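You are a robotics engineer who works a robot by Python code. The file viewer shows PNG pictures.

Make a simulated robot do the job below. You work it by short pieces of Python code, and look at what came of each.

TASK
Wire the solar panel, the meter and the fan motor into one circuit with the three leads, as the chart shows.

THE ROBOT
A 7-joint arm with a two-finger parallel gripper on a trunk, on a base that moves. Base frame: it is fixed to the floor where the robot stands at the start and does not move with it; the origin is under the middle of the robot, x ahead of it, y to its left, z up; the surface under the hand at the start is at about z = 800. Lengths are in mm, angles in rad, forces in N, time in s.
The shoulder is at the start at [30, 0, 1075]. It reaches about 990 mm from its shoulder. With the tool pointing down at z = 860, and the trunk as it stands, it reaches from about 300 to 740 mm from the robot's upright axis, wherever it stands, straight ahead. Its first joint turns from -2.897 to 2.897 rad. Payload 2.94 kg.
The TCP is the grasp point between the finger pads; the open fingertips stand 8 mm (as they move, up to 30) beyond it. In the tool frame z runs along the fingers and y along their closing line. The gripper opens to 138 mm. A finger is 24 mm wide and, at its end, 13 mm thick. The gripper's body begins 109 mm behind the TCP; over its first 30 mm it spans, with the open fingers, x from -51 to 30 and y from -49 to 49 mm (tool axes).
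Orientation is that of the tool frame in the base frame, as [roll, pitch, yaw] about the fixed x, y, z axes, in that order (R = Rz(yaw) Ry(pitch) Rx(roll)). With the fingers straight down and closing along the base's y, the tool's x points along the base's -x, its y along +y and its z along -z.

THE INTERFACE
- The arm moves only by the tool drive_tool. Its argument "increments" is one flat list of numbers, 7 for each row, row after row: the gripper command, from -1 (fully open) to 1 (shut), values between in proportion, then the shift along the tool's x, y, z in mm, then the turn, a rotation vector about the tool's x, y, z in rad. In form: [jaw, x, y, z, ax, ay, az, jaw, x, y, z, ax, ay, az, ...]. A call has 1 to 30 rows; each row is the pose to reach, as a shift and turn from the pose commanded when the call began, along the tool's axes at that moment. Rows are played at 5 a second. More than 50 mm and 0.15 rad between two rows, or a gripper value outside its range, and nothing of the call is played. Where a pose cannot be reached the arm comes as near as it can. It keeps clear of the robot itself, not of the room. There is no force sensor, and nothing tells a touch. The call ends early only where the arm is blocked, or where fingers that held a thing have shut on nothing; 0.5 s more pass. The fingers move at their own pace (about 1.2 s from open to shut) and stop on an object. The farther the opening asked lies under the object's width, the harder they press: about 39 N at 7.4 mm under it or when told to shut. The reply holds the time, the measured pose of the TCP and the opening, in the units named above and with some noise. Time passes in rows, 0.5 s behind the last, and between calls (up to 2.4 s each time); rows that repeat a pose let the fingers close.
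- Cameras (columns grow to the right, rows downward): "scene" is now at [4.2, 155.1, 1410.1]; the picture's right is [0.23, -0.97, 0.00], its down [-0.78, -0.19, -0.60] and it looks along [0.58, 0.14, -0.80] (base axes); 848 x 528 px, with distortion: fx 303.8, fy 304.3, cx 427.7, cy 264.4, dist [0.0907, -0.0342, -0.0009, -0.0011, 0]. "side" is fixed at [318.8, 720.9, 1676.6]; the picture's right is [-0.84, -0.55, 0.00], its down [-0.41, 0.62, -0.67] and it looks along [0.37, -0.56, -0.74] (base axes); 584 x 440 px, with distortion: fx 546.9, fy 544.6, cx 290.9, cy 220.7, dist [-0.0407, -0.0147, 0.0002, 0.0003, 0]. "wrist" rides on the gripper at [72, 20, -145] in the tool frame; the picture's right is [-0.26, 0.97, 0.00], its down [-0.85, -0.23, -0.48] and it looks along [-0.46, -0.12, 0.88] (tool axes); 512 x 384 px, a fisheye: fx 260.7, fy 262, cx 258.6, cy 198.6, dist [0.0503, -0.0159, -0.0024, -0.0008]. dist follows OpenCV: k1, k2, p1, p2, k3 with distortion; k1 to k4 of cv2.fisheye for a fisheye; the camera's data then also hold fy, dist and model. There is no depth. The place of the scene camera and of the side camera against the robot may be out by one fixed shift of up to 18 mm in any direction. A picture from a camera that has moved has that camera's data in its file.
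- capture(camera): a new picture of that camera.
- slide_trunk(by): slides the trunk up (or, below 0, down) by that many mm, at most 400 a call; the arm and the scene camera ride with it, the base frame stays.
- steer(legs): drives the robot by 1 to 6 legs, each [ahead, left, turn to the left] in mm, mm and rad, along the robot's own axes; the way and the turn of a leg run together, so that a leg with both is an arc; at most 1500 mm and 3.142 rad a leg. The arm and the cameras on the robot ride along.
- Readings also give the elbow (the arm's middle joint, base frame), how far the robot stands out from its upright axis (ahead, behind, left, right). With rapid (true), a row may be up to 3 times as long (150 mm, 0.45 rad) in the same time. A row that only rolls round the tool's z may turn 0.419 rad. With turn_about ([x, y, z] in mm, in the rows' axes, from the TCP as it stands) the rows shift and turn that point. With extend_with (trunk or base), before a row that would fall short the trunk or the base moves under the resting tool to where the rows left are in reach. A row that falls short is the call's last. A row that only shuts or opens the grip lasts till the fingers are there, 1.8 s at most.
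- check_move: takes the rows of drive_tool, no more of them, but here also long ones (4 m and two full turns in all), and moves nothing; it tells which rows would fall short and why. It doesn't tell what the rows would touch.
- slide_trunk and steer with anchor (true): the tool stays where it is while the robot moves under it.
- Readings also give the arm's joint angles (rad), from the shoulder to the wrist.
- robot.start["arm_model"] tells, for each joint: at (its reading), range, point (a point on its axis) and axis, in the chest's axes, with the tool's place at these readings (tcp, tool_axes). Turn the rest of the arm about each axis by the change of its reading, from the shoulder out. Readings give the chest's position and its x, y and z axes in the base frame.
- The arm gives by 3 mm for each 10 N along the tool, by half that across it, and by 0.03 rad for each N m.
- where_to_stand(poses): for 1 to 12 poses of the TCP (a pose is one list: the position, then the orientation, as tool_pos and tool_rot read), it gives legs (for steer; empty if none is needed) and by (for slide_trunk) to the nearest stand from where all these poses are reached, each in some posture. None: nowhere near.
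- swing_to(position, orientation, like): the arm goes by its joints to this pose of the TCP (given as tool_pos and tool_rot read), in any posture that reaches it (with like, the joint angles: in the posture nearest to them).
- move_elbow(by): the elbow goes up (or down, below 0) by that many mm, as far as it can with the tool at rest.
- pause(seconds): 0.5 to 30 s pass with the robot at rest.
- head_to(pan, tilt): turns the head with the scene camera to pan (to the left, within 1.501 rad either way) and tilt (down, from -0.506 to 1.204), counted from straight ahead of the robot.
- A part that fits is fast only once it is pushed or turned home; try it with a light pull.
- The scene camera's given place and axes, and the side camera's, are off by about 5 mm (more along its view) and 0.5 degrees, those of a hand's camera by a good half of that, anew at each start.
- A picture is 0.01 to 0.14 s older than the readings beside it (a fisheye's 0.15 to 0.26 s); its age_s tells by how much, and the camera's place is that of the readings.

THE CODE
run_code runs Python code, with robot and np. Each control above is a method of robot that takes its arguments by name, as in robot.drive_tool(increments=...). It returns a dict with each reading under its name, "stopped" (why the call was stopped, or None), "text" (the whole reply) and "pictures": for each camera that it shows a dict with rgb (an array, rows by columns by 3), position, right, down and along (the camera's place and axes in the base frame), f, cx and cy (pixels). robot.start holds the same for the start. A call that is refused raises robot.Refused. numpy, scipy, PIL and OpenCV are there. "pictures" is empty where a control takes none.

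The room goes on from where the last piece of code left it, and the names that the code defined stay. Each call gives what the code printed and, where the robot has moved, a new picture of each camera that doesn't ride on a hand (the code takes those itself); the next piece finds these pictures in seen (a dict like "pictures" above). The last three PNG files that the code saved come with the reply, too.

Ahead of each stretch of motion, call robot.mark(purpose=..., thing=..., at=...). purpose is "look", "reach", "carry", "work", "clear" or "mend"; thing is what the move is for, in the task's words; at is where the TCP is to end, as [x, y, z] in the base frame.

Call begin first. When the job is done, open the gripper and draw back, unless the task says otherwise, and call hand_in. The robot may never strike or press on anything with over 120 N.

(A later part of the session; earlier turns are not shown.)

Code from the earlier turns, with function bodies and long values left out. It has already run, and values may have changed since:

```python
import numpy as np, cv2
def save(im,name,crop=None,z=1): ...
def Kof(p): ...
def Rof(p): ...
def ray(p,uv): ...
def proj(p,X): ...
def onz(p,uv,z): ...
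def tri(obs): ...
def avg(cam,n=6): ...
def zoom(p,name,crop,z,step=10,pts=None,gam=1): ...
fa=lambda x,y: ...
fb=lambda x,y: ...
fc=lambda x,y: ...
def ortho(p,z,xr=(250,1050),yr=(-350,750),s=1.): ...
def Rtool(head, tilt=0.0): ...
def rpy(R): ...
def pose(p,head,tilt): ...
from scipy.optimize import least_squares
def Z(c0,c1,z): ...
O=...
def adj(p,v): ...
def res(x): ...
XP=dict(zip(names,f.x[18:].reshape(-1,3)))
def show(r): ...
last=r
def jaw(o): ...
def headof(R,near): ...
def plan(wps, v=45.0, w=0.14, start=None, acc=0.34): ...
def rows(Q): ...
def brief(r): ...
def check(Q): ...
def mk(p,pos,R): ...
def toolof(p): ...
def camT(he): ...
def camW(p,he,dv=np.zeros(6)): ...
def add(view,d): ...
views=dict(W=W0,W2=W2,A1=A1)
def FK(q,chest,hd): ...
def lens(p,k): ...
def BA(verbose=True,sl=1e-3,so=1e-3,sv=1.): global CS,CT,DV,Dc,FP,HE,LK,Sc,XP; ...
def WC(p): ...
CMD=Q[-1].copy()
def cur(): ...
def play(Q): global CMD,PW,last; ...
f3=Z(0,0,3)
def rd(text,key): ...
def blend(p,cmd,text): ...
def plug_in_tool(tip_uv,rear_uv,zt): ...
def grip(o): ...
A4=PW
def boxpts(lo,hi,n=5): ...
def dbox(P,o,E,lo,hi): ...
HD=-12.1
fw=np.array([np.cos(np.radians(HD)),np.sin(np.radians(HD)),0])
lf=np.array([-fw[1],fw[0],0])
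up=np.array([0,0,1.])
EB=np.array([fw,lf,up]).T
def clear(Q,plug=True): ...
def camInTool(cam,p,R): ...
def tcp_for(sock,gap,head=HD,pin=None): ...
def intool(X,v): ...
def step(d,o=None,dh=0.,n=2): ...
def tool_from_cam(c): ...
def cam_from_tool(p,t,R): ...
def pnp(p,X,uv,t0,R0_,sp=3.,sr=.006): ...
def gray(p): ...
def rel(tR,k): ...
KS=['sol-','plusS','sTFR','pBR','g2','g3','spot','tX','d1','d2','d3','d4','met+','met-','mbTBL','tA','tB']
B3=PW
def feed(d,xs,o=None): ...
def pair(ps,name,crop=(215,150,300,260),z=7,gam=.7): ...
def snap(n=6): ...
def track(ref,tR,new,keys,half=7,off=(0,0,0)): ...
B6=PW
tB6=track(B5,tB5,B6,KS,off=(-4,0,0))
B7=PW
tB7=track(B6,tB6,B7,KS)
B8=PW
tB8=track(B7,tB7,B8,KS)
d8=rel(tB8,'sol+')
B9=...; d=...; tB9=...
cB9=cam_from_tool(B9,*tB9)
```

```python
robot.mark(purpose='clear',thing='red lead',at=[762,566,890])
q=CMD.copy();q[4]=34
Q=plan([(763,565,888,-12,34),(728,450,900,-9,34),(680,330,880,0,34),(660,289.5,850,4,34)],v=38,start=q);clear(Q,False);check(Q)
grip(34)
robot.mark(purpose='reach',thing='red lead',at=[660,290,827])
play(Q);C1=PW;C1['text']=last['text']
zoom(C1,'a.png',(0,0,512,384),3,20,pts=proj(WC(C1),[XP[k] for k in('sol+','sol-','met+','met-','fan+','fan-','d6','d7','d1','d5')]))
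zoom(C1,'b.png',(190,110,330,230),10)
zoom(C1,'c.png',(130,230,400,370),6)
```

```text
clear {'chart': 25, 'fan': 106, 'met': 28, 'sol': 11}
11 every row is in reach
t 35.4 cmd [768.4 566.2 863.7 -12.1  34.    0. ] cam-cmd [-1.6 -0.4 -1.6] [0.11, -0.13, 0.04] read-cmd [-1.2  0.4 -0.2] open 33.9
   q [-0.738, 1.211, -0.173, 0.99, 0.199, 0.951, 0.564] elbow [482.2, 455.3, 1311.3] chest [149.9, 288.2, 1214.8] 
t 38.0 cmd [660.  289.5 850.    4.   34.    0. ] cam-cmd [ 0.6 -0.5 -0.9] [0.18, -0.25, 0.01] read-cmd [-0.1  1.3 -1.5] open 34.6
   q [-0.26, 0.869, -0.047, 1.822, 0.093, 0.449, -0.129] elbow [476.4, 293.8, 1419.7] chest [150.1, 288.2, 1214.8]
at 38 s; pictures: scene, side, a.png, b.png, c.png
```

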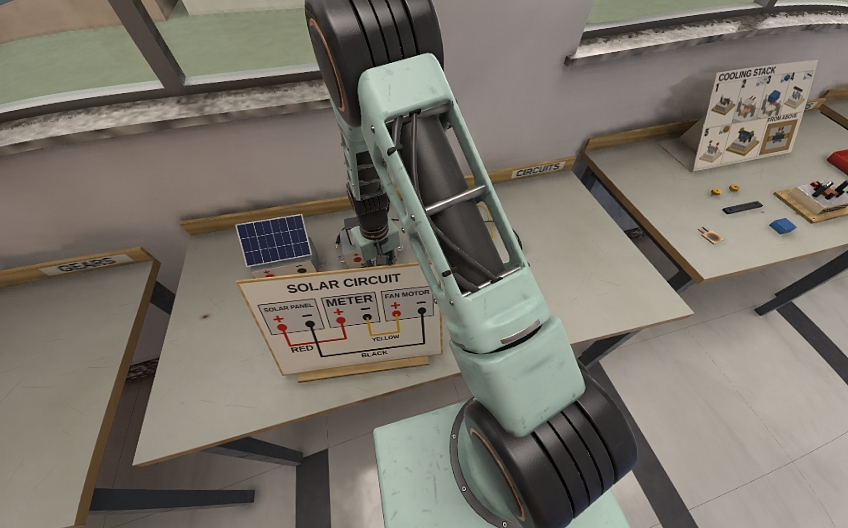

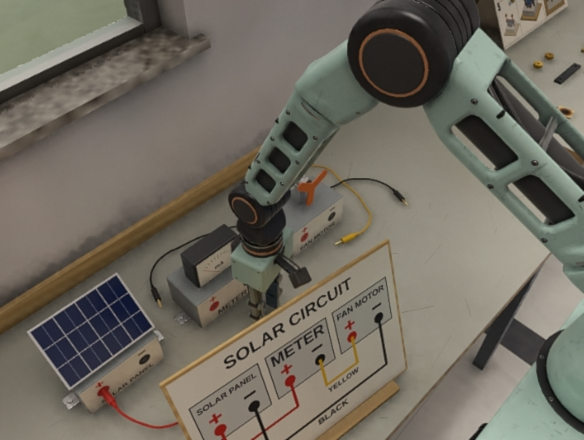

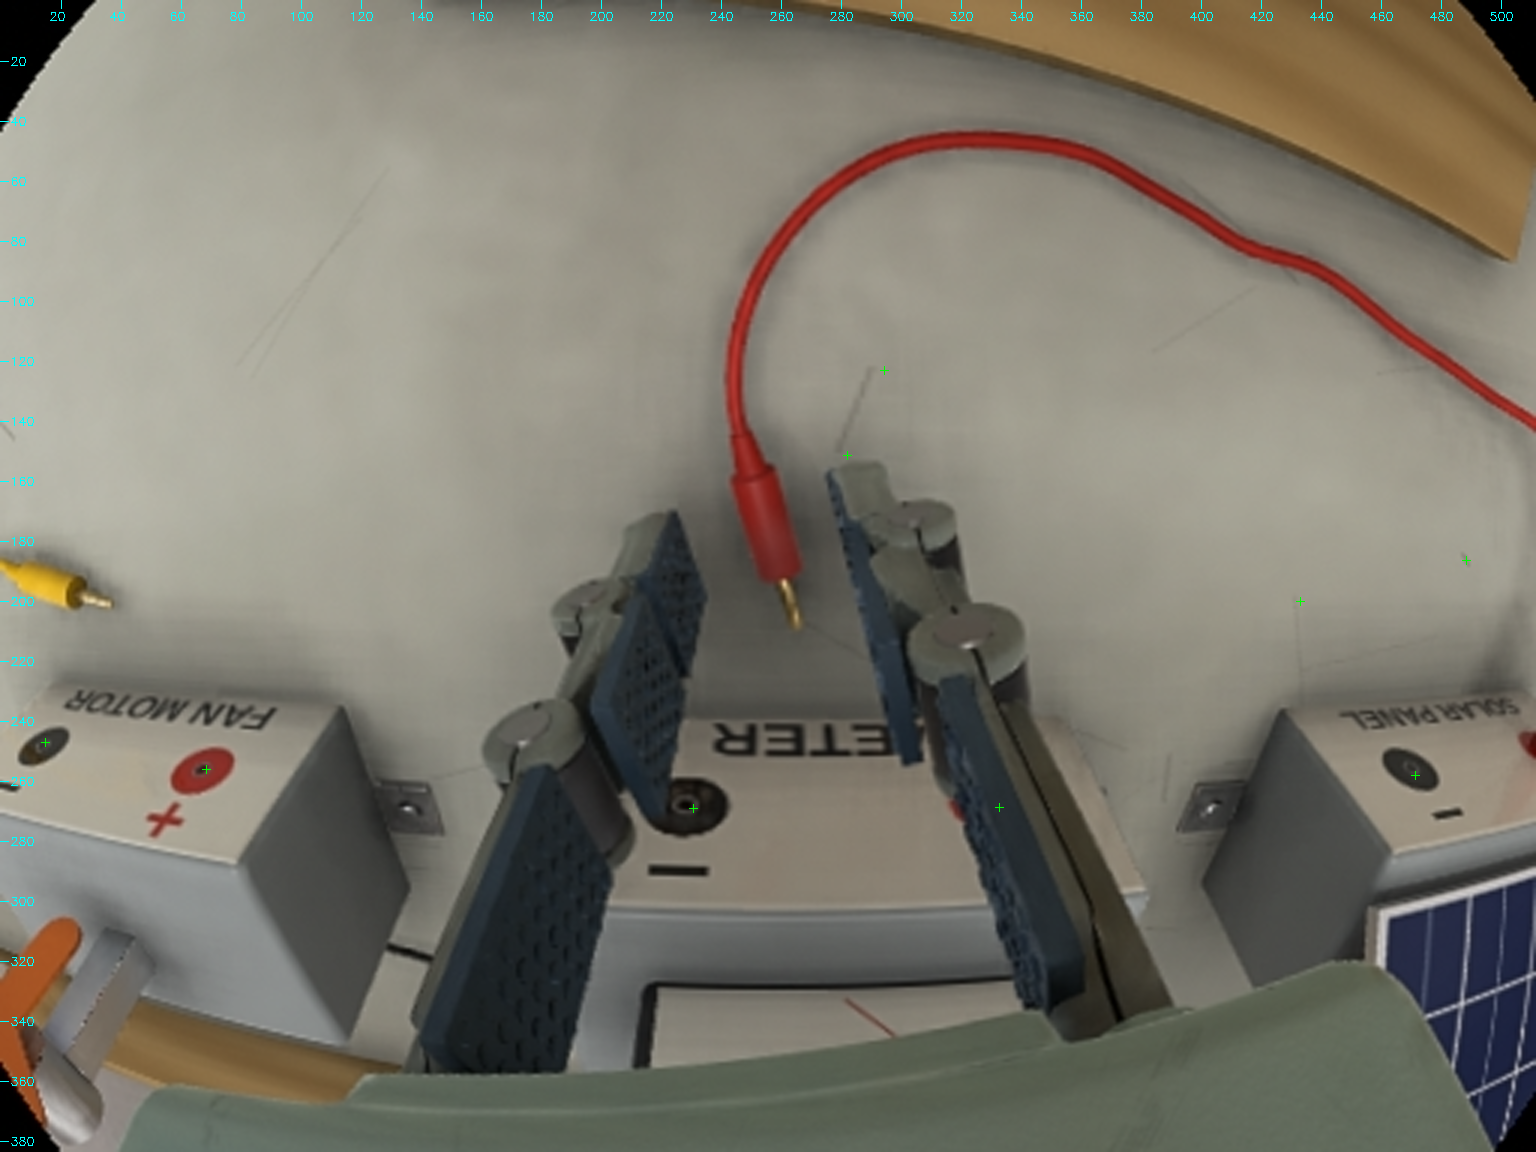

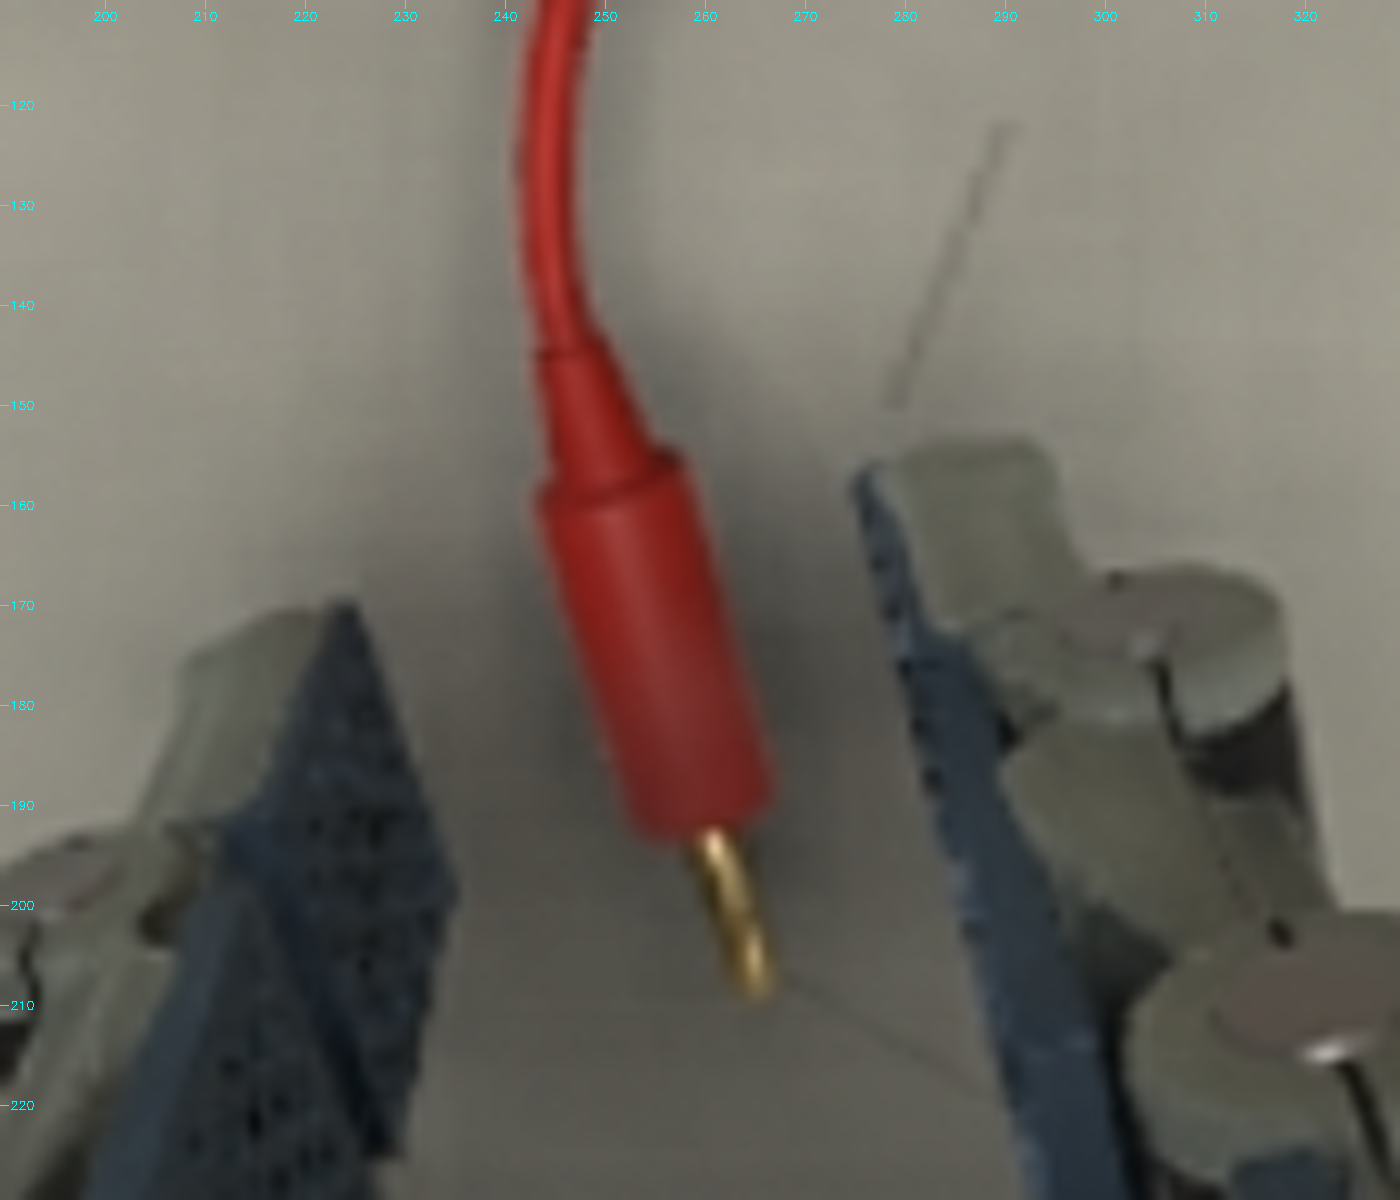

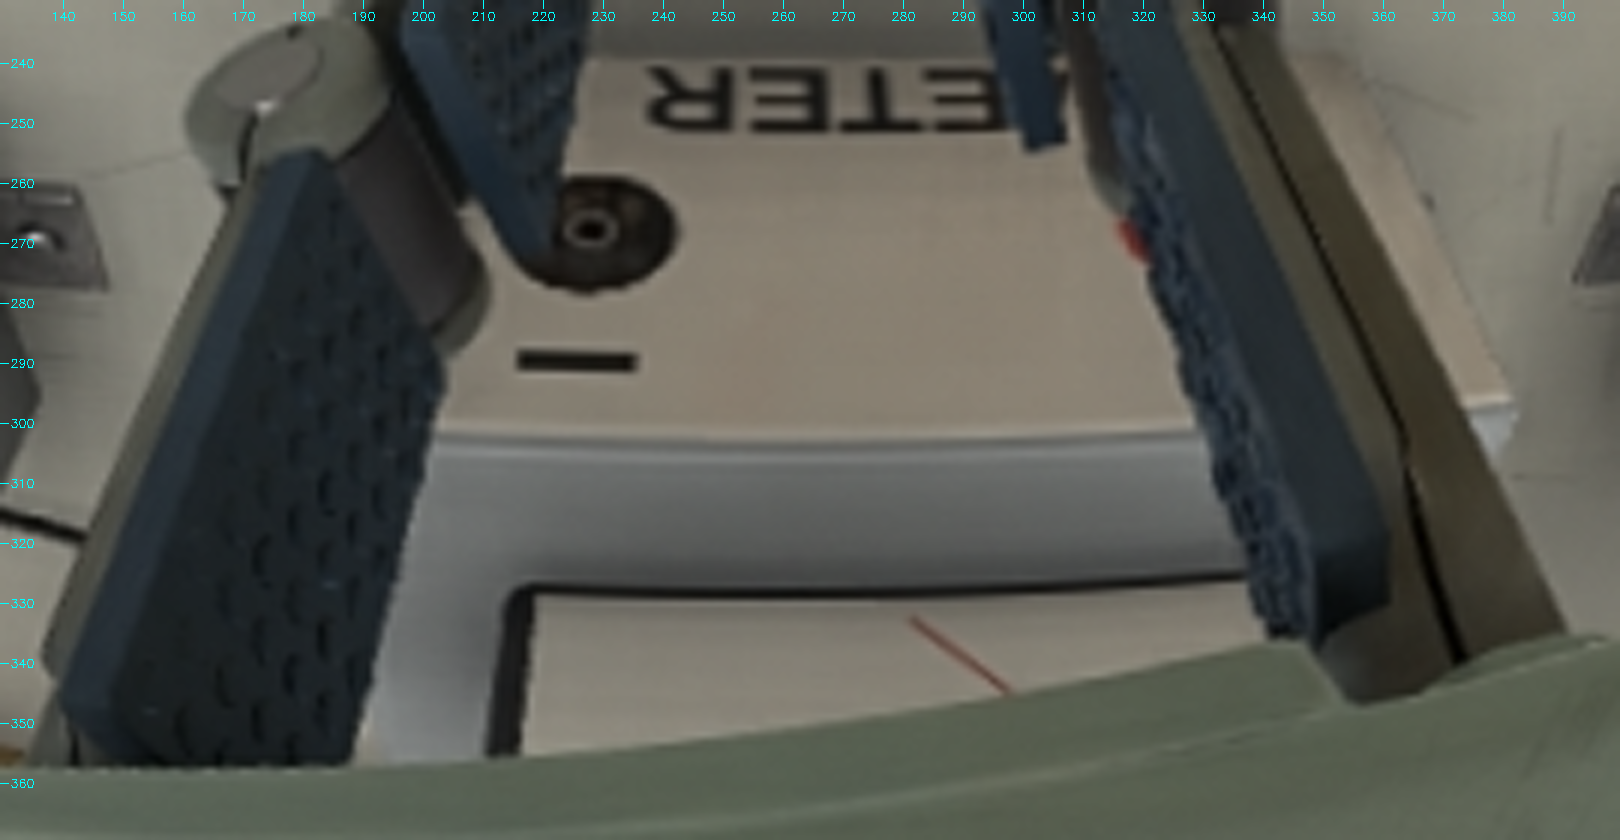

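```python
from scipy.ndimage import map_coordinates
def disc(p,cam,k,uv0=None,rad=None,quiet=False):
    C=XP[k].copy()
    if uv0 is not None:
        o,dd=ray(cam,uv0);C=o+dd*((C-o)@fw)/(dd@fw)
    G=p['rgb'][...,1].astype(float);th=np.linspace(0,2*np.pi,48,endpoint=False);r0=rad or 11.5
    for it in range(2):
        E=[]
        for t_ in th:
            dirv=lf*np.cos(t_)+up*np.sin(t_);rs=np.linspace(r0-4,r0+4,41)
            uv=proj(cam,C+rs[:,None]*dirv);v=map_coordinates(G,[uv[:,1],uv[:,0]],order=1,mode='nearest')
            lo,hi=v[:5].mean(),v[-5:].mean();E.append((t_,rs[0]+8*np.mean(1-np.clip((v-lo)/max(hi-lo,1),-.1,1.1)),lo,hi))
        E=np.array(E);ok=(E[:,3]-E[:,2]>.72*np.percentile(E[:,3]-E[:,2],85));E=E[ok]
        P=np.c_[E[:,1]*np.cos(E[:,0]),E[:,1]*np.sin(E[:,0])]
        f=least_squares(lambda x:np.r_[np.linalg.norm(P-x[:2],axis=1)-x[2],(x[2]-r0)*(10 if rad else .01)],[0,0,r0],loss='cauchy',f_scale=.3)
        C=C+lf*f.x[0]+up*f.x[1]
    if not quiet: print(' disc',k,'n',len(E),'r %.2f'%f.x[2],'rms %.2f'%np.median(np.abs(f.fun)),'off',(C-XP[k])@EB)
    return proj(cam,C)
add('C1',{k:f3(*v) for k,v in {'fan+':(203,771),'fan-':(44,746),'met-':(685,804),'sol-':(1410,769),'d6':(871,366),'d7':(837,452),'d5':(1296,594),'fTFL':(239,866),'fBFL':(343,706),'fTBL':(346,1044),'sTFR':(1393,856),'pBR':(1371,908),'yelN':(114,604),'g0':(1386,922)}.items()})
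views['C1']=blend(C1,C1['cmd'],C1['text'])
BA(False,sv=1.5,so=1)
for v,ks in dict(C1=['fan+','fan-','met-','sol-'],B1=['sol+','sol-','met-'],B2=['sol-','met+','met-']).items():
    for k in ks: O[k][v]=disc(views[v],CS[v],k)
BA(['sol+','sol-','met+','met-','fan+','fan-','d6','d7','yelN'],sv=1.5,so=1)
tC1=tool_from_cam(CS['C1']);print(tC1[0],tC1[0]-CMD[:3])
z10=Z(190,110,10)
g,h=plug_in_tool(z10(761,1002),z10(611,482),tC1[0][2]-(XP['d6'][2]+6))
```

```text
cost 182.4 313 HE [-2.7  1.4  8.6] [-0.18, 0.08, -0.32] [0.6 0.4 1.3] fing [11.7  6.9 27.6  0.3] [0.3 0.9 1.5 0.7]
 S [ 14.5  -6.4 -15.4] [ 0.1 -0.1 -0.4] D [  9.1  -7.7 -14.3] [-0.  -0.2  0.1] lens [-0.0, -0.0, -0.0, 0.0, -0.0, -0.0, 0.0, -0.0, -0.0] odo [1.02, 0.343, -0.002]
  W [ 0.1  0.  -0.3] [0.1, 0.02, -0.01]
  W2 [0.9 0.  1. ] [0.1, -0.2, 0.02]
  A1 [-0.2  0.7  1.2] [0.25, -0.2, 0.78]
  A2 [-0.9 -0.9  1.5] [0.04, 0.09, -0.26]
  B1 [-0.4 -1.4 -1.2] [0.11, 0.08, -0.04]
  B2 [-0.7  0.3 -2.4] [-0.1, 0.13, -0.07]
  C1 [1.  1.4 0.4] [0.15, -0.1, -0.27]
 disc fan+ n 47 r 10.98 rms 0.06 off [ 0.  -0.4  0.1]
 disc fan- n 48 r 11.06 rms 0.06 off [-0.   0.1  0.7]
 disc met- n 33 r 11.13 rms 0.07 off [-0.   0.2  0.3]
 disc sol- n 48 r 11.06 rms 0.05 off [-0.   0.5 -0.4]
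 disc sol+ n 47 r 11.06 rms 0.07 off [ 0.   0.2 -0.5]
 disc sol- n 48 r 11.10 rms 0.07 off [-0.   0.  -0.8]
 disc met- n 46 r 11.16 rms 0.13 off [-0.  -0.2 -0.2]
 disc sol- n 32 r 11.07 rms 0.04 off [ 0.  -0.5 -0.4]
 disc met+ n 48 r 11.11 rms 0.10 off [ 0.  -0.8 -0.5]
 disc met- n 48 r 11.16 rms 0.17 off [ 0.  -1.  -0.6]
cost 180.7 313 HE [-2.7  1.4  8.6] [-0.18, 0.08, -0.33] [0.6 0.4 1.3] fing [11.7  6.9 27.6  0.3] [0.3 0.9 1.5 0.7]
 S [ 14.5  -6.4 -15.4] [ 0.1 -0.  -0.4] D [  9.1  -7.8 -14.3] [-0.  -0.2  0.1] lens [-0.0, -0.0, -0.0, 0.0, -0.0, -0.0, 0.0, -0.0, -0.0] odo [1.006, 0.346, -0.002]
  W [ 0.1  0.  -0.3] [0.11, 0.03, -0.01]
  W2 [0.9 0.  0.9] [0.1, -0.19, 0.01]
  A1 [-0.2  0.7  1.2] [0.25, -0.21, 0.78]
  A2 [-0.9 -0.9  1.5] [0.04, 0.09, -0.26]
  B1 [-0.4 -1.4 -1.1] [0.1, 0.07, -0.05]
  B2 [-0.7  0.4 -2.4] [-0.11, 0.13, -0.08]
  C1 [1.  1.3 0.4] [0.17, -0.09, -0.24]
  fan+ [692.1 110.8 837.8] [0.7 0.8 1.5] {'W': 0.1, 'D': 0.1, 'S': 0.3, 'W2': 0.3, 'B1': 0.1, 'C1': 0.2}
  fan- [675.4  31.9 837.3] [0.7 0.8 1.4] {'W': 0.0, 'D': 0.5, 'S': 0.5, 'A1': 0.8, 'B1': 0.5, 'C1': 0.5}
  yelN [645.3  69.  803.8] [0.7 0.7 1.5] {'W': 0.6, 'D': 0.3, 'S': 0.2, 'A1': 0.4, 'W2': 0.1, 'C1': 0.3}
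  met- [723.6 257.8 837.7] [0.7 0.7 1.5] {'W': 0.2, 'D': 0.2, 'W2': 0.2, 'B1': 0.1, 'B2': 0.3, 'C1': 0.1}
  met+ [740.3 336.2 837.5] [0.8 0.8 1.5] {'W': 0.1, 'D': 0.2, 'W2': 0.2, 'B2': 0.2}
  sol- [771.8 483.2 837.5] [0.9 0.8 1.4] {'W2': 0.2, 'D': 0.2, 'B1': 0.0, 'B2': 0.0, 'C1': 0.2}
  sol+ [788.6 561.5 837.6] [1.1 0.9 1.5] {'W2': 0.2, 'D': 0.2, 'B1': 0.1}
  d6 [632.4 323.3 797.4] [0.7 0.6 1.5] {'B1': 0.1, 'B2': 0.1, 'C1': 0.1}
  d7 [652.5 311.4 797.5] [0.7 0.6 1.5] {'B1': 0.2, 'B2': 0.0, 'C1': 0.1}
[661.1 291.  849.8] [ 1.1  1.5 -0.2]
tool tip [-36.7  -0.7  46.5] rear [ 9.2 -0.6 46.5] L 45.8 grasp [659.7 288.9 803.5] head 3.8
at 38 s; pictures: none, as the robot has not moved
```

```python
def descend(g,h,dz):
    q1=np.array([g[0],g[1],CMD[2]-dz,h,26,0.]);Q=[]
    for a_,b_ in((.6,.3),(1,.7),(1,.96),(1,1)):
        q=CMD+(q1-CMD)*a_;q[2]=CMD[2]-dz*b_;Q.append(q)
    return np.array(Q)
play(descend(g,h,23));C2=PW
KM=['fan+','fan-','met-','sol-','d6','d7','fTFL','fBFL','sTFR','pBR','yelN']
tC2=track(C1,tC1,C2,KM)
grip(0);C3=PW
tC3=track(C2,tC2,C3,KM);print('axis below tcp',tC2[0][2]-803.45,tC3[0][2]-803.45)
zoom(C2,'a.png',(200,140,320,250),12)
pair([A4,C3],'b.png',(235,150,290,235),12)
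```

```text
t 39.0 cmd [659.7 288.9 827.    3.8  26.    0. ] cam-cmd [-0.2 -0.   2.5] [0.0, -0.26, 0.1] read-cmd [-0.1  0.9  1.8] open 25.9
   q [-0.26, 0.916, -0.045, 1.805, 0.093, 0.417, -0.129] elbow [486.7, 296.2, 1406.2] chest [149.5, 288.4, 1214.9] 
track {'fan+': 0.7, 'sol-': 0.3, 'd6': 0.1, 'fTFL': 0.1, 'fBFL': 0.3, 'sTFR': 0.3, 'pBR': 0.2, 'yelN': 0.3} dev(tool) [ 1.4 -1.8 -1.2] [0.05, 0.24, -0.39] vis-cmd [-0.1 -0.2  1.1]
t 40.0 cmd [659.7 288.9 827.    3.8   0.    0. ] cam-cmd [-0.5  0.   1. ] [-0.02, -0.26, 0.18] read-cmd [-0.9  1.1  1.2] open 11.8
   q [-0.262, 0.918, -0.047, 1.806, 0.093, 0.414, -0.126] elbow [484.5, 296.2, 1405.5] chest [149.8, 288.2, 1214.8] 
track {'fan+': 0.1, 'sol-': 0.0, 'd6': 0.1, 'fTFL': 0.2, 'fBFL': 0.1, 'sTFR': 0.1, 'pBR': 0.0, 'yelN': 0.2} dev(tool) [ 0.4 -0.7  1.1] [0.21, -0.1, 0.08] vis-cmd [-0.5 -0.9 -0. ]
axis below tcp 24.621785257900115 23.53722908549753
at 40 s; pictures: scene, side, a.png, b.png
```

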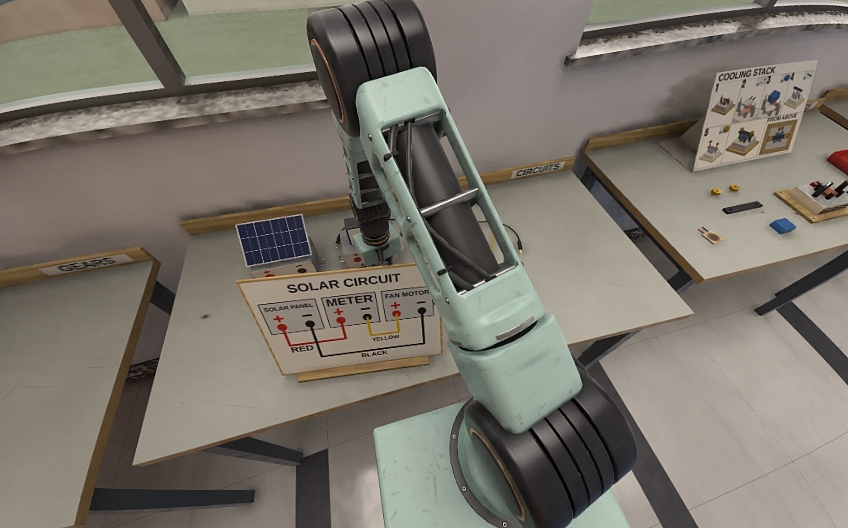

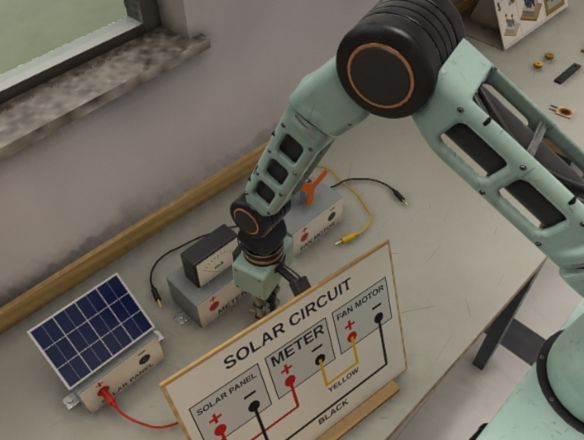

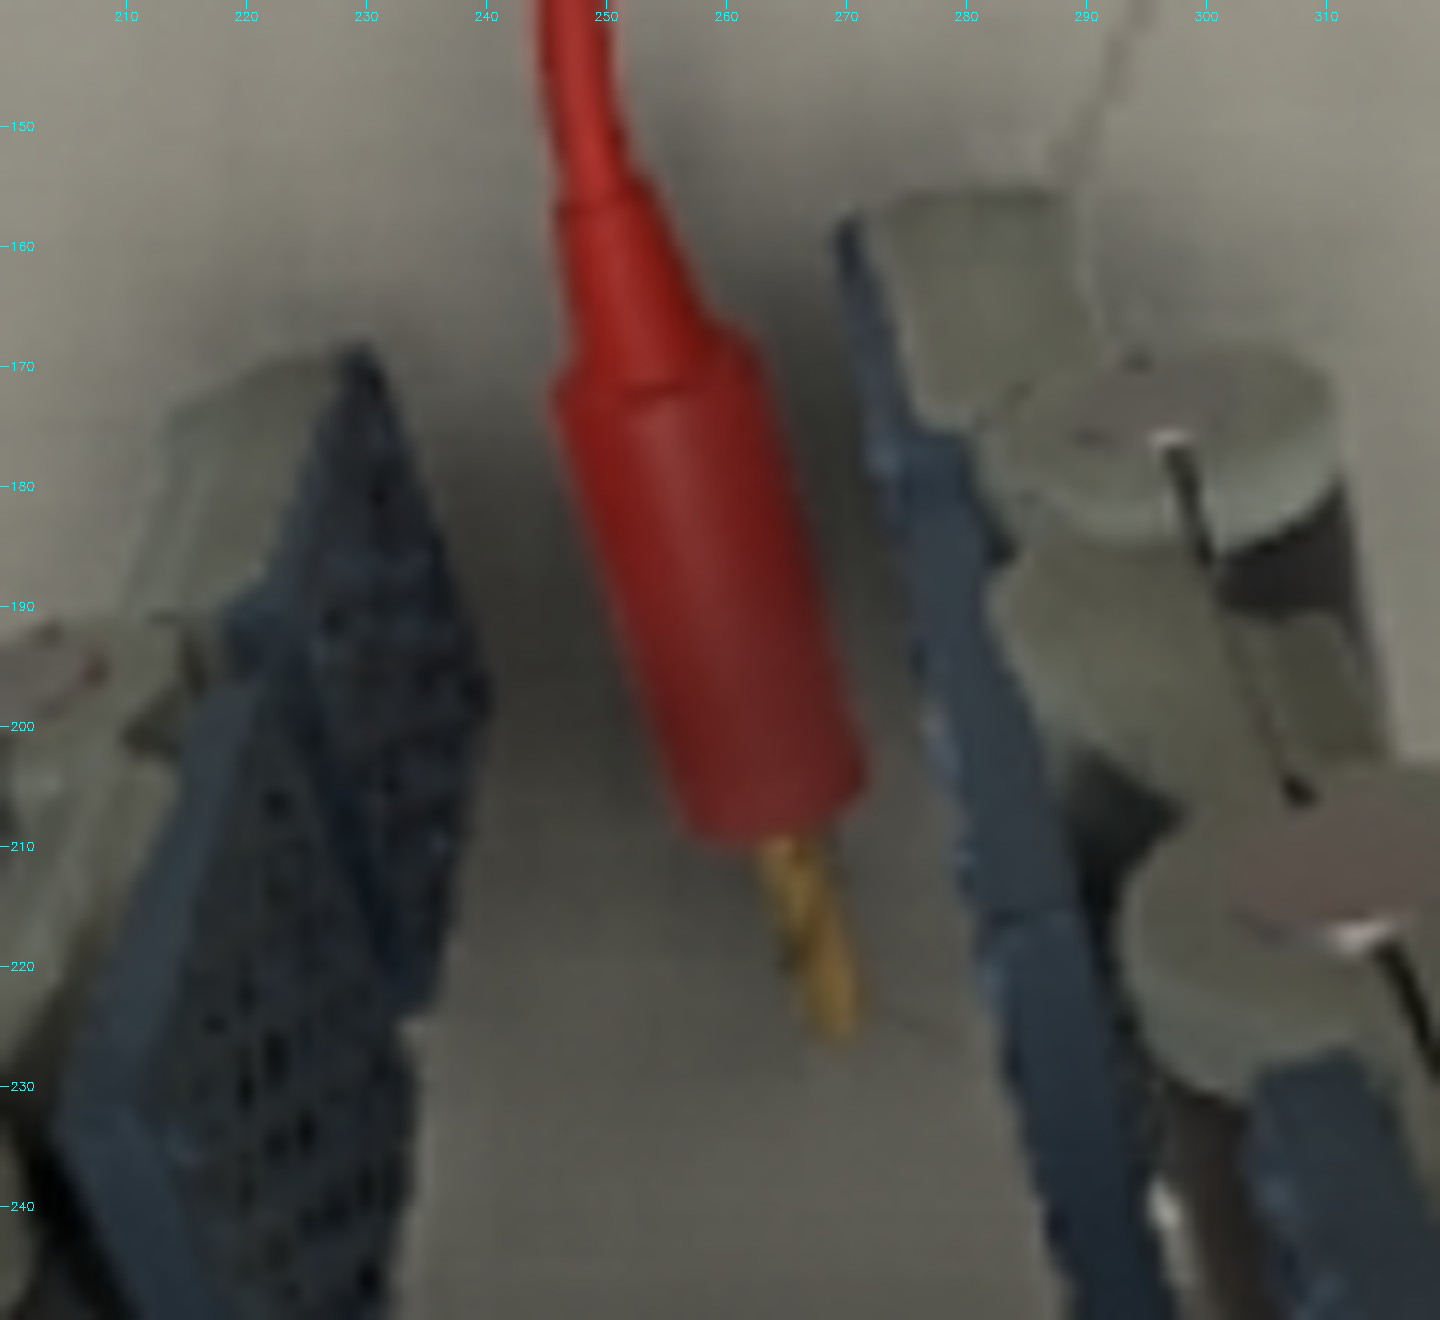

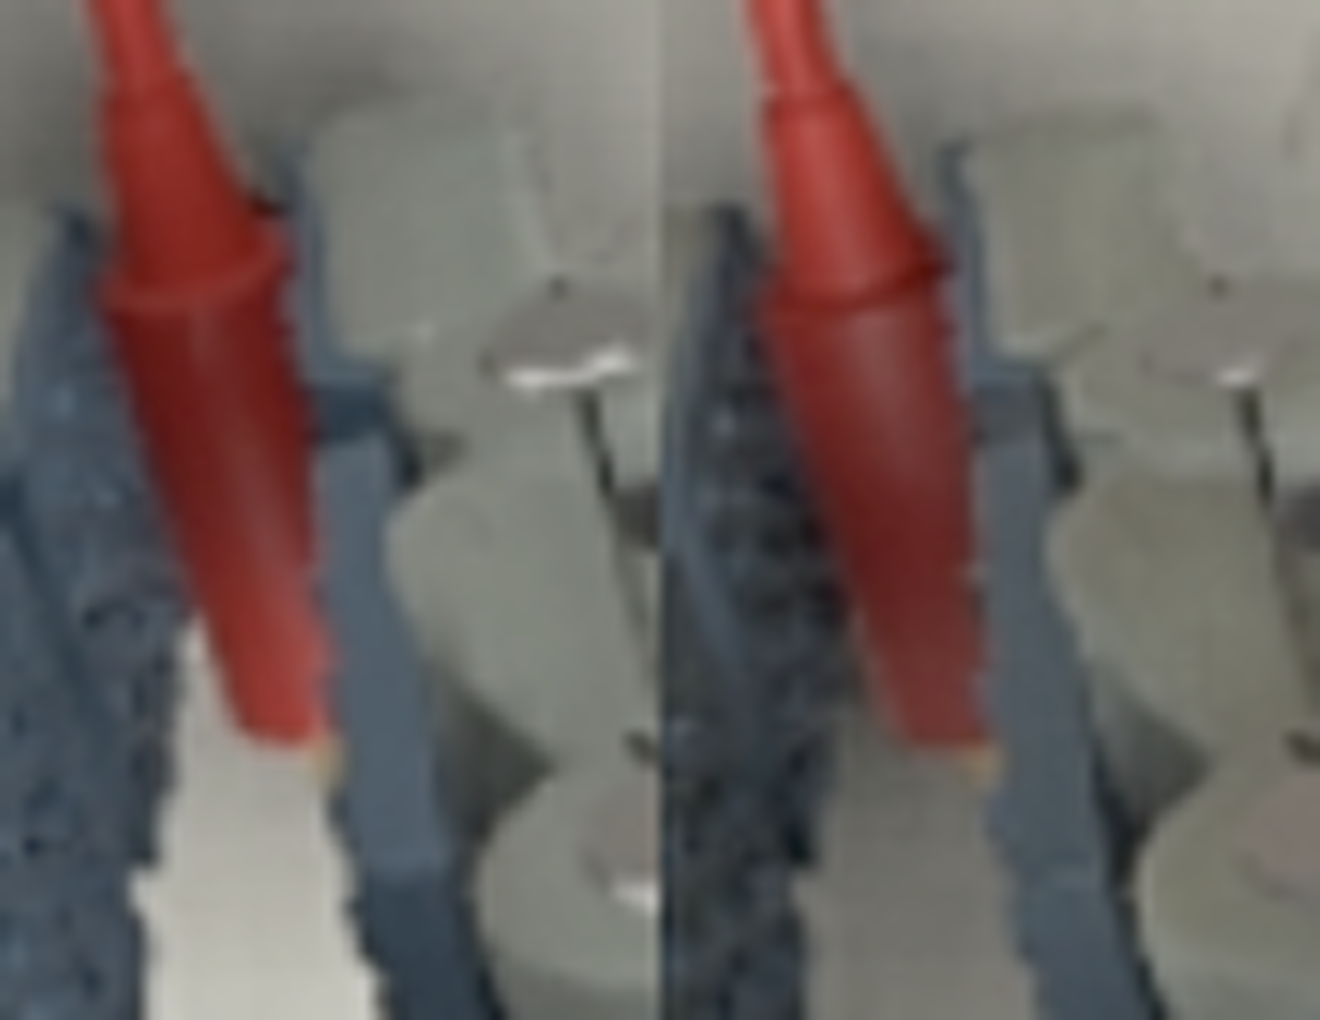

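```python
PIN=np.array([-38.4,-.15,22.7])
robot.mark(purpose='carry',thing='red lead',at=list(tcp_for(XP['met+'],8)))
t=tcp_for(XP['met+'],8)+[0,0,.7]
def soft(Q):
    Q=np.vstack([Q,Q[-1]]);Q[-2,:4]=Q[-1,:4]+.1*(Q[-3,:4]-Q[-1,:4]);return Q
Q=soft(plan([(664,305,850,-1,0),(680,340,860,-10,0),(*t,HD,0)],v=20));clear(Q)
play(Q);C4=PW;C4['text']=last['text'];C4d=avg('side',8)
zoom(C4,'a.png',(0,0,512,384),3,20,pts=proj(WC(C4),[XP[k] for k in('sol+','sol-','met+','met-','fan+','fan-','d6','d7','d1','d5')]))
zoom(C4d,'b.png',(180,270,260,340),14)
```

```text
clear {'chart': 26, 'fan': 108, 'met': 6, 'sol': 79}
t 41.9 cmd [694.9 346.1 860.9 -12.1   0.    0. ] cam-cmd [-1.5 -0.6 -1.4] [0.04, 0.28, 0.03] read-cmd [-0.1 -0.2  0.3] open 11.8
   q [-0.429, 0.911, -0.133, 1.67, 0.194, 0.576, 0.187] elbow [478.2, 346.0, 1404.9] chest [150.0, 288.2, 1214.8]
at 42 s; pictures: scene, side, a.png, b.png
```

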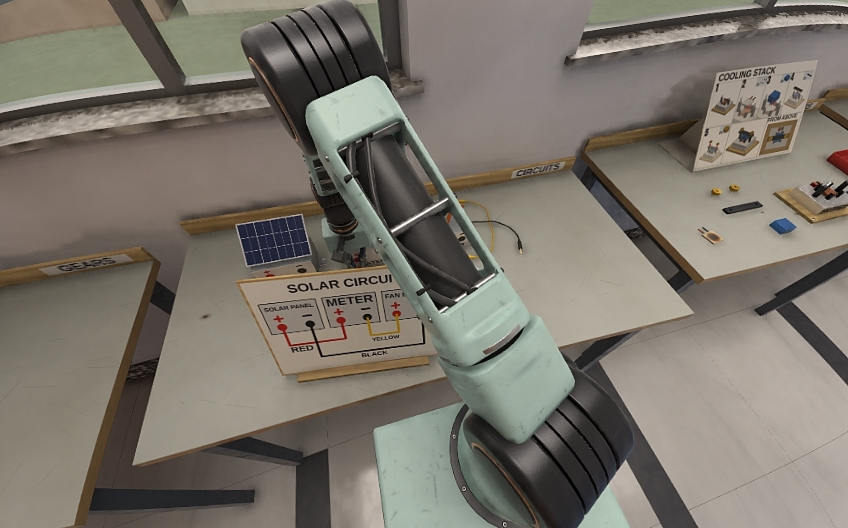

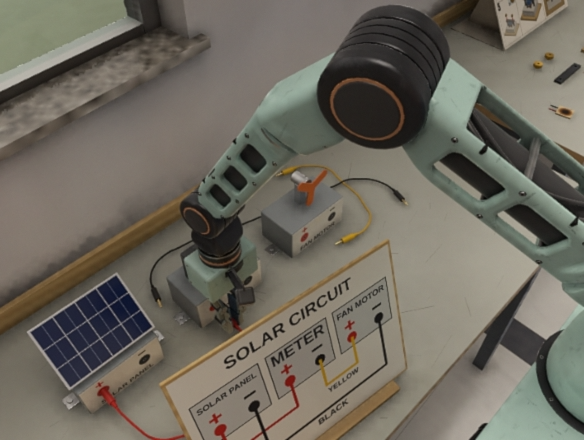

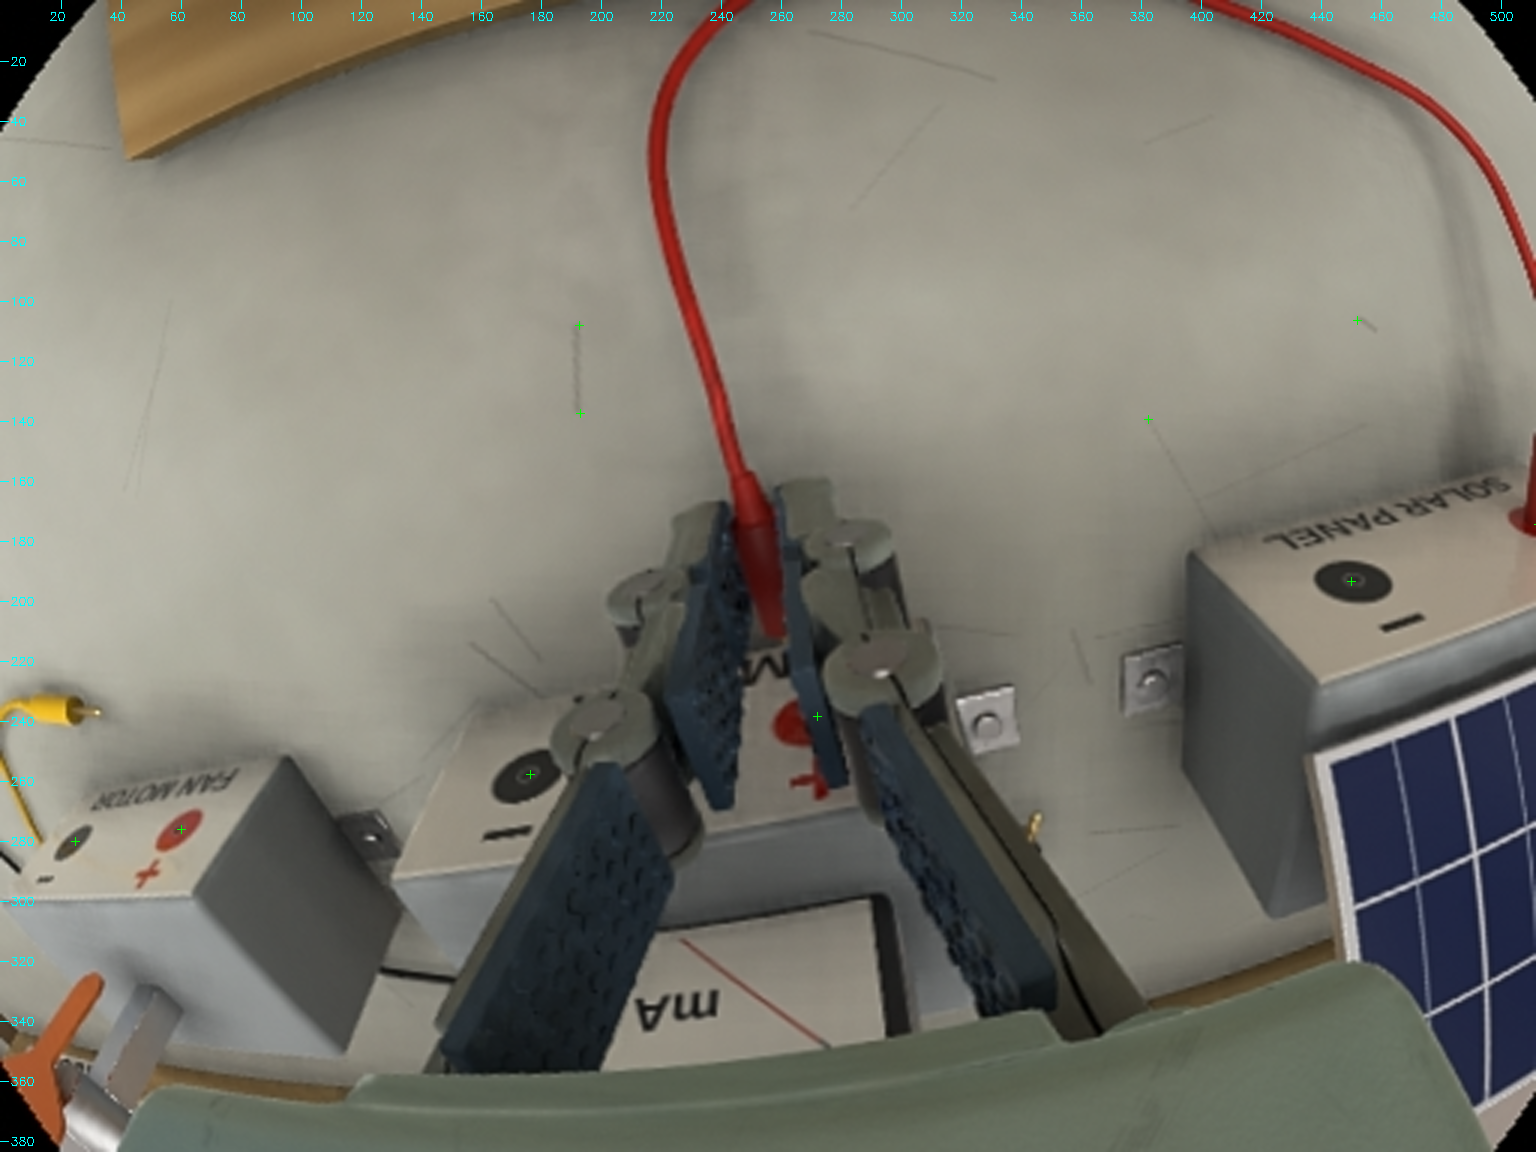

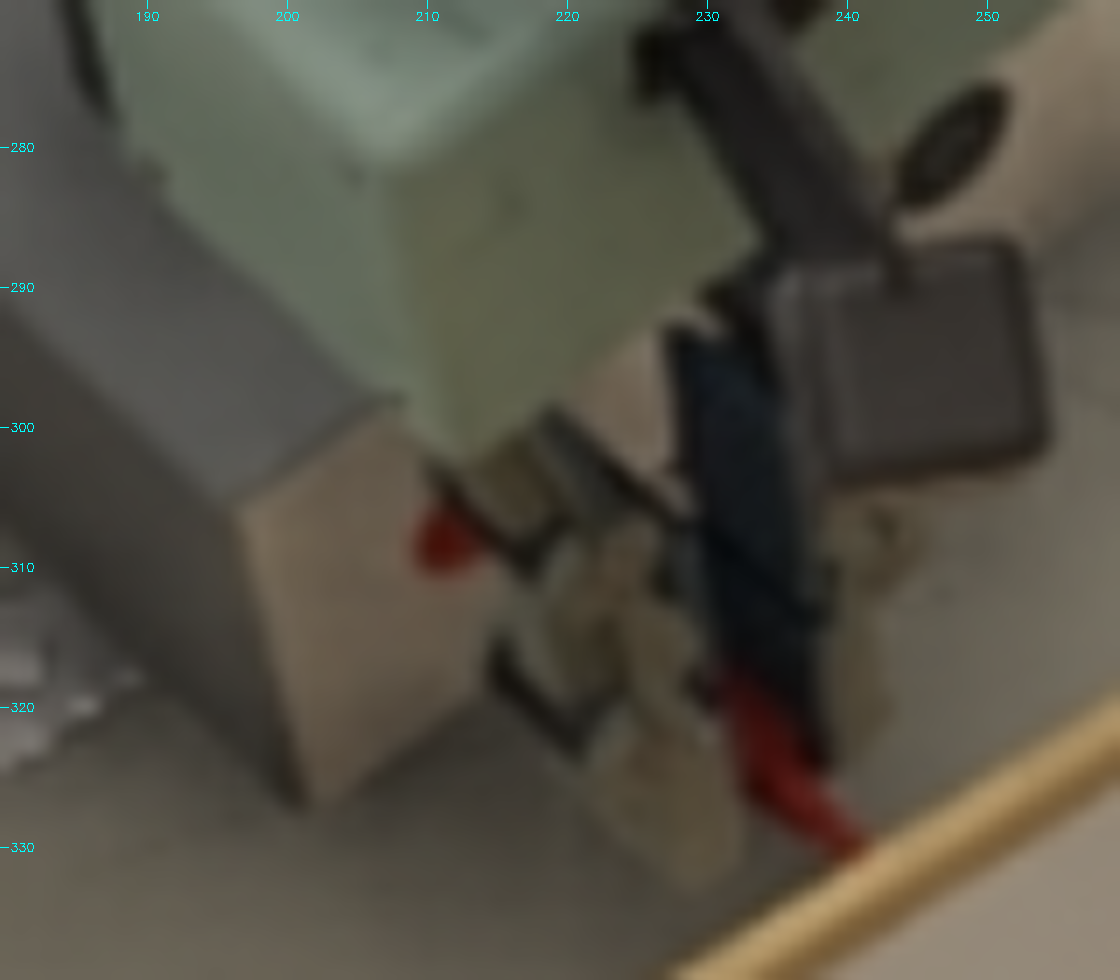

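```python
import io,contextlib
def addview(name,P,man,discs,show=()):
    add(name,{k:f3(*v) for k,v in man.items()})
    views[name]=blend(P,P['cmd'],P['text'])
    with contextlib.redirect_stdout(io.StringIO()): BA(False,sv=1.5,so=1)
    for k in discs: O[k][name]=disc(views[name],CS[name],k,rad=11.07)
    with contextlib.redirect_stdout(io.StringIO()): BA(False,sv=1.5,so=1)
    print('res',{k:round(float(np.linalg.norm(proj(CS[name],XP[k])-O[k][name])),1) for k in XP if name in O[k]})
    tR=tool_from_cam(CS[name]);print('HE',HE[:3].round(2).tolist(),'vis-cmd',tR[0]-P['cmd'][:3],'table %.1f'%XP['d6'][2])
    for k in show: print(k,XP[k])
    return tR
tC4=addview('C4',C4,{'fan+':(179,831),'fan-':(73,843),'met-':(528,776),'sol-':(1353,582),'d6':(577,323),'d7':(577,413),'d1':(1359,318),'d2':(1378,331),'d5':(1149,419),'fTFL':(193,897),'fBFL':(288,756),'fTBL':(343,1053),'sTFR':(1318,688),'pBR':(1311,756),'g0':(1329,765),'mbTFR':(393,881),'yelN':(102,712)},['fan+','fan-','met-','sol-'],['met+','met-'])
print(disc(C4,CS['C4'],'met+',rad=11.07),proj(CS['C4'],XP['met+']),np.linalg.norm(XP['met+']-XP['met-']))
d=rel(tC4,'met+')
pair([B3,C3,C4],'a.png',(235,150,290,255),9)
```

```text
disc fan+ n 48 r 11.04 rms 0.07 off [ 0.  -0.6 -0.4]
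 disc fan- n 48 r 11.06 rms 0.09 off [ 0.  -0.4 -0. ]
 disc met- n 34 r 11.07 rms 0.07 off [-0.  -0.3 -0.3]
 disc sol- n 48 r 11.08 rms 0.07 off [-0.   0.1 -0.4]
res {'fan+': 0.1, 'fan-': 0.1, 'fTFL': 0.3, 'fTBL': 0.4, 'fBFL': 0.3, 'yelN': 0.2, 'met-': 0.2, 'pBR': 0.7, 'sol-': 0.2, 'sTFR': 0.6, 'g0': 0.3, 'd1': 0.1, 'd2': 0.2, 'd5': 0.2, 'd6': 0.2, 'd7': 0.2, 'mbTFR': 0.2}
HE [-2.61, 1.39, 8.56] vis-cmd [-0.9 -0.7 -2.1] table 797.8
met+ [740.3 336.3 838. ]
met- [723.6 257.8 838.2]
 disc met+ n 19 r 11.07 rms 0.07 off [-0.  -0.3 -0.2]
[271.4 238.6] [271.9 238.6] 80.26738167781828
met+ - pin (tool axes) [-8.8  0.9 -2. ] axis [-1.0, 0.0, -0.003]
at 42 s; pictures: a.png
```

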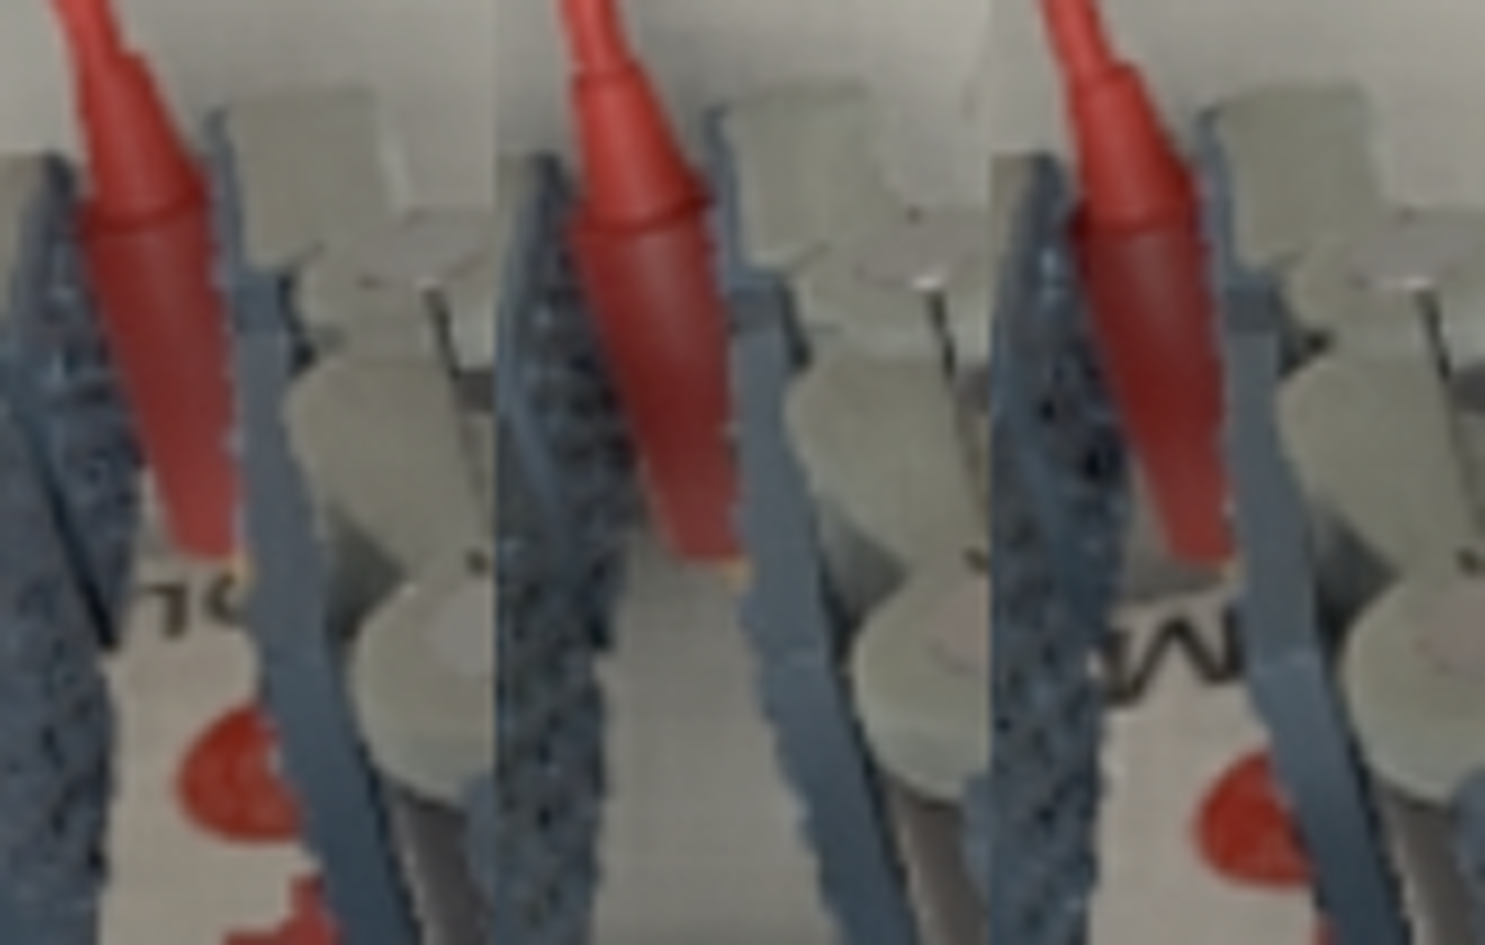

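```python
robot.mark(purpose='work',thing='red lead into meter +',at=list(tcp_for(XP['met+'],-18)))
KM=['fan+','fan-','met-','sol-','d6','d7','d1','fTFL','fBFL','fTBL','sTFR','pBR','mbTFR','yelN']
play(feed([0,.7,-1.8],[3.5,7,10.5,14.5,18,19]));C5=PW
tC5=track(C4,tC4,C5,KM,off=(3,0,0));d=rel(tC5,'met+')
pair([C4,C5],'a.png',(235,150,290,255),9)
```

```text
t 43.5 cmd [713.7 342.8 862.7 -12.1   0.    0. ] cam-cmd [-2.1 -0.  -0.6] [-0.06, 0.26, 0.05] read-cmd [-2.6  0.8  1.5] open 11.8
   q [-0.421, 0.939, -0.136, 1.599, 0.188, 0.623, 0.187] elbow [483.2, 344.6, 1397.4] chest [149.7, 288.2, 1214.8] 
track {'fan+': 0.3, 'fan-': 0.3, 'met-': 0.2, 'sol-': 0.0, 'd6': 0.1, 'd7': 0.4, 'd1': 0.1, 'fTFL': 0.3, 'fBFL': 0.1, 'fTBL': 0.4, 'sTFR': 0.2, 'pBR': 0.2, 'mbTFR': 0.2, 'yelN': 0.0} dev(tool) [ 2.  -0.2 -0.5] [-0.05, -0.0, -0.07] vis-cmd [-2.9 -0.4 -1.6]
met+ - pin (tool axes) [8.1 0.4 0.3] axis [-1.0, -0.001, -0.003]
at 44 s; pictures: scene, side, a.png
```

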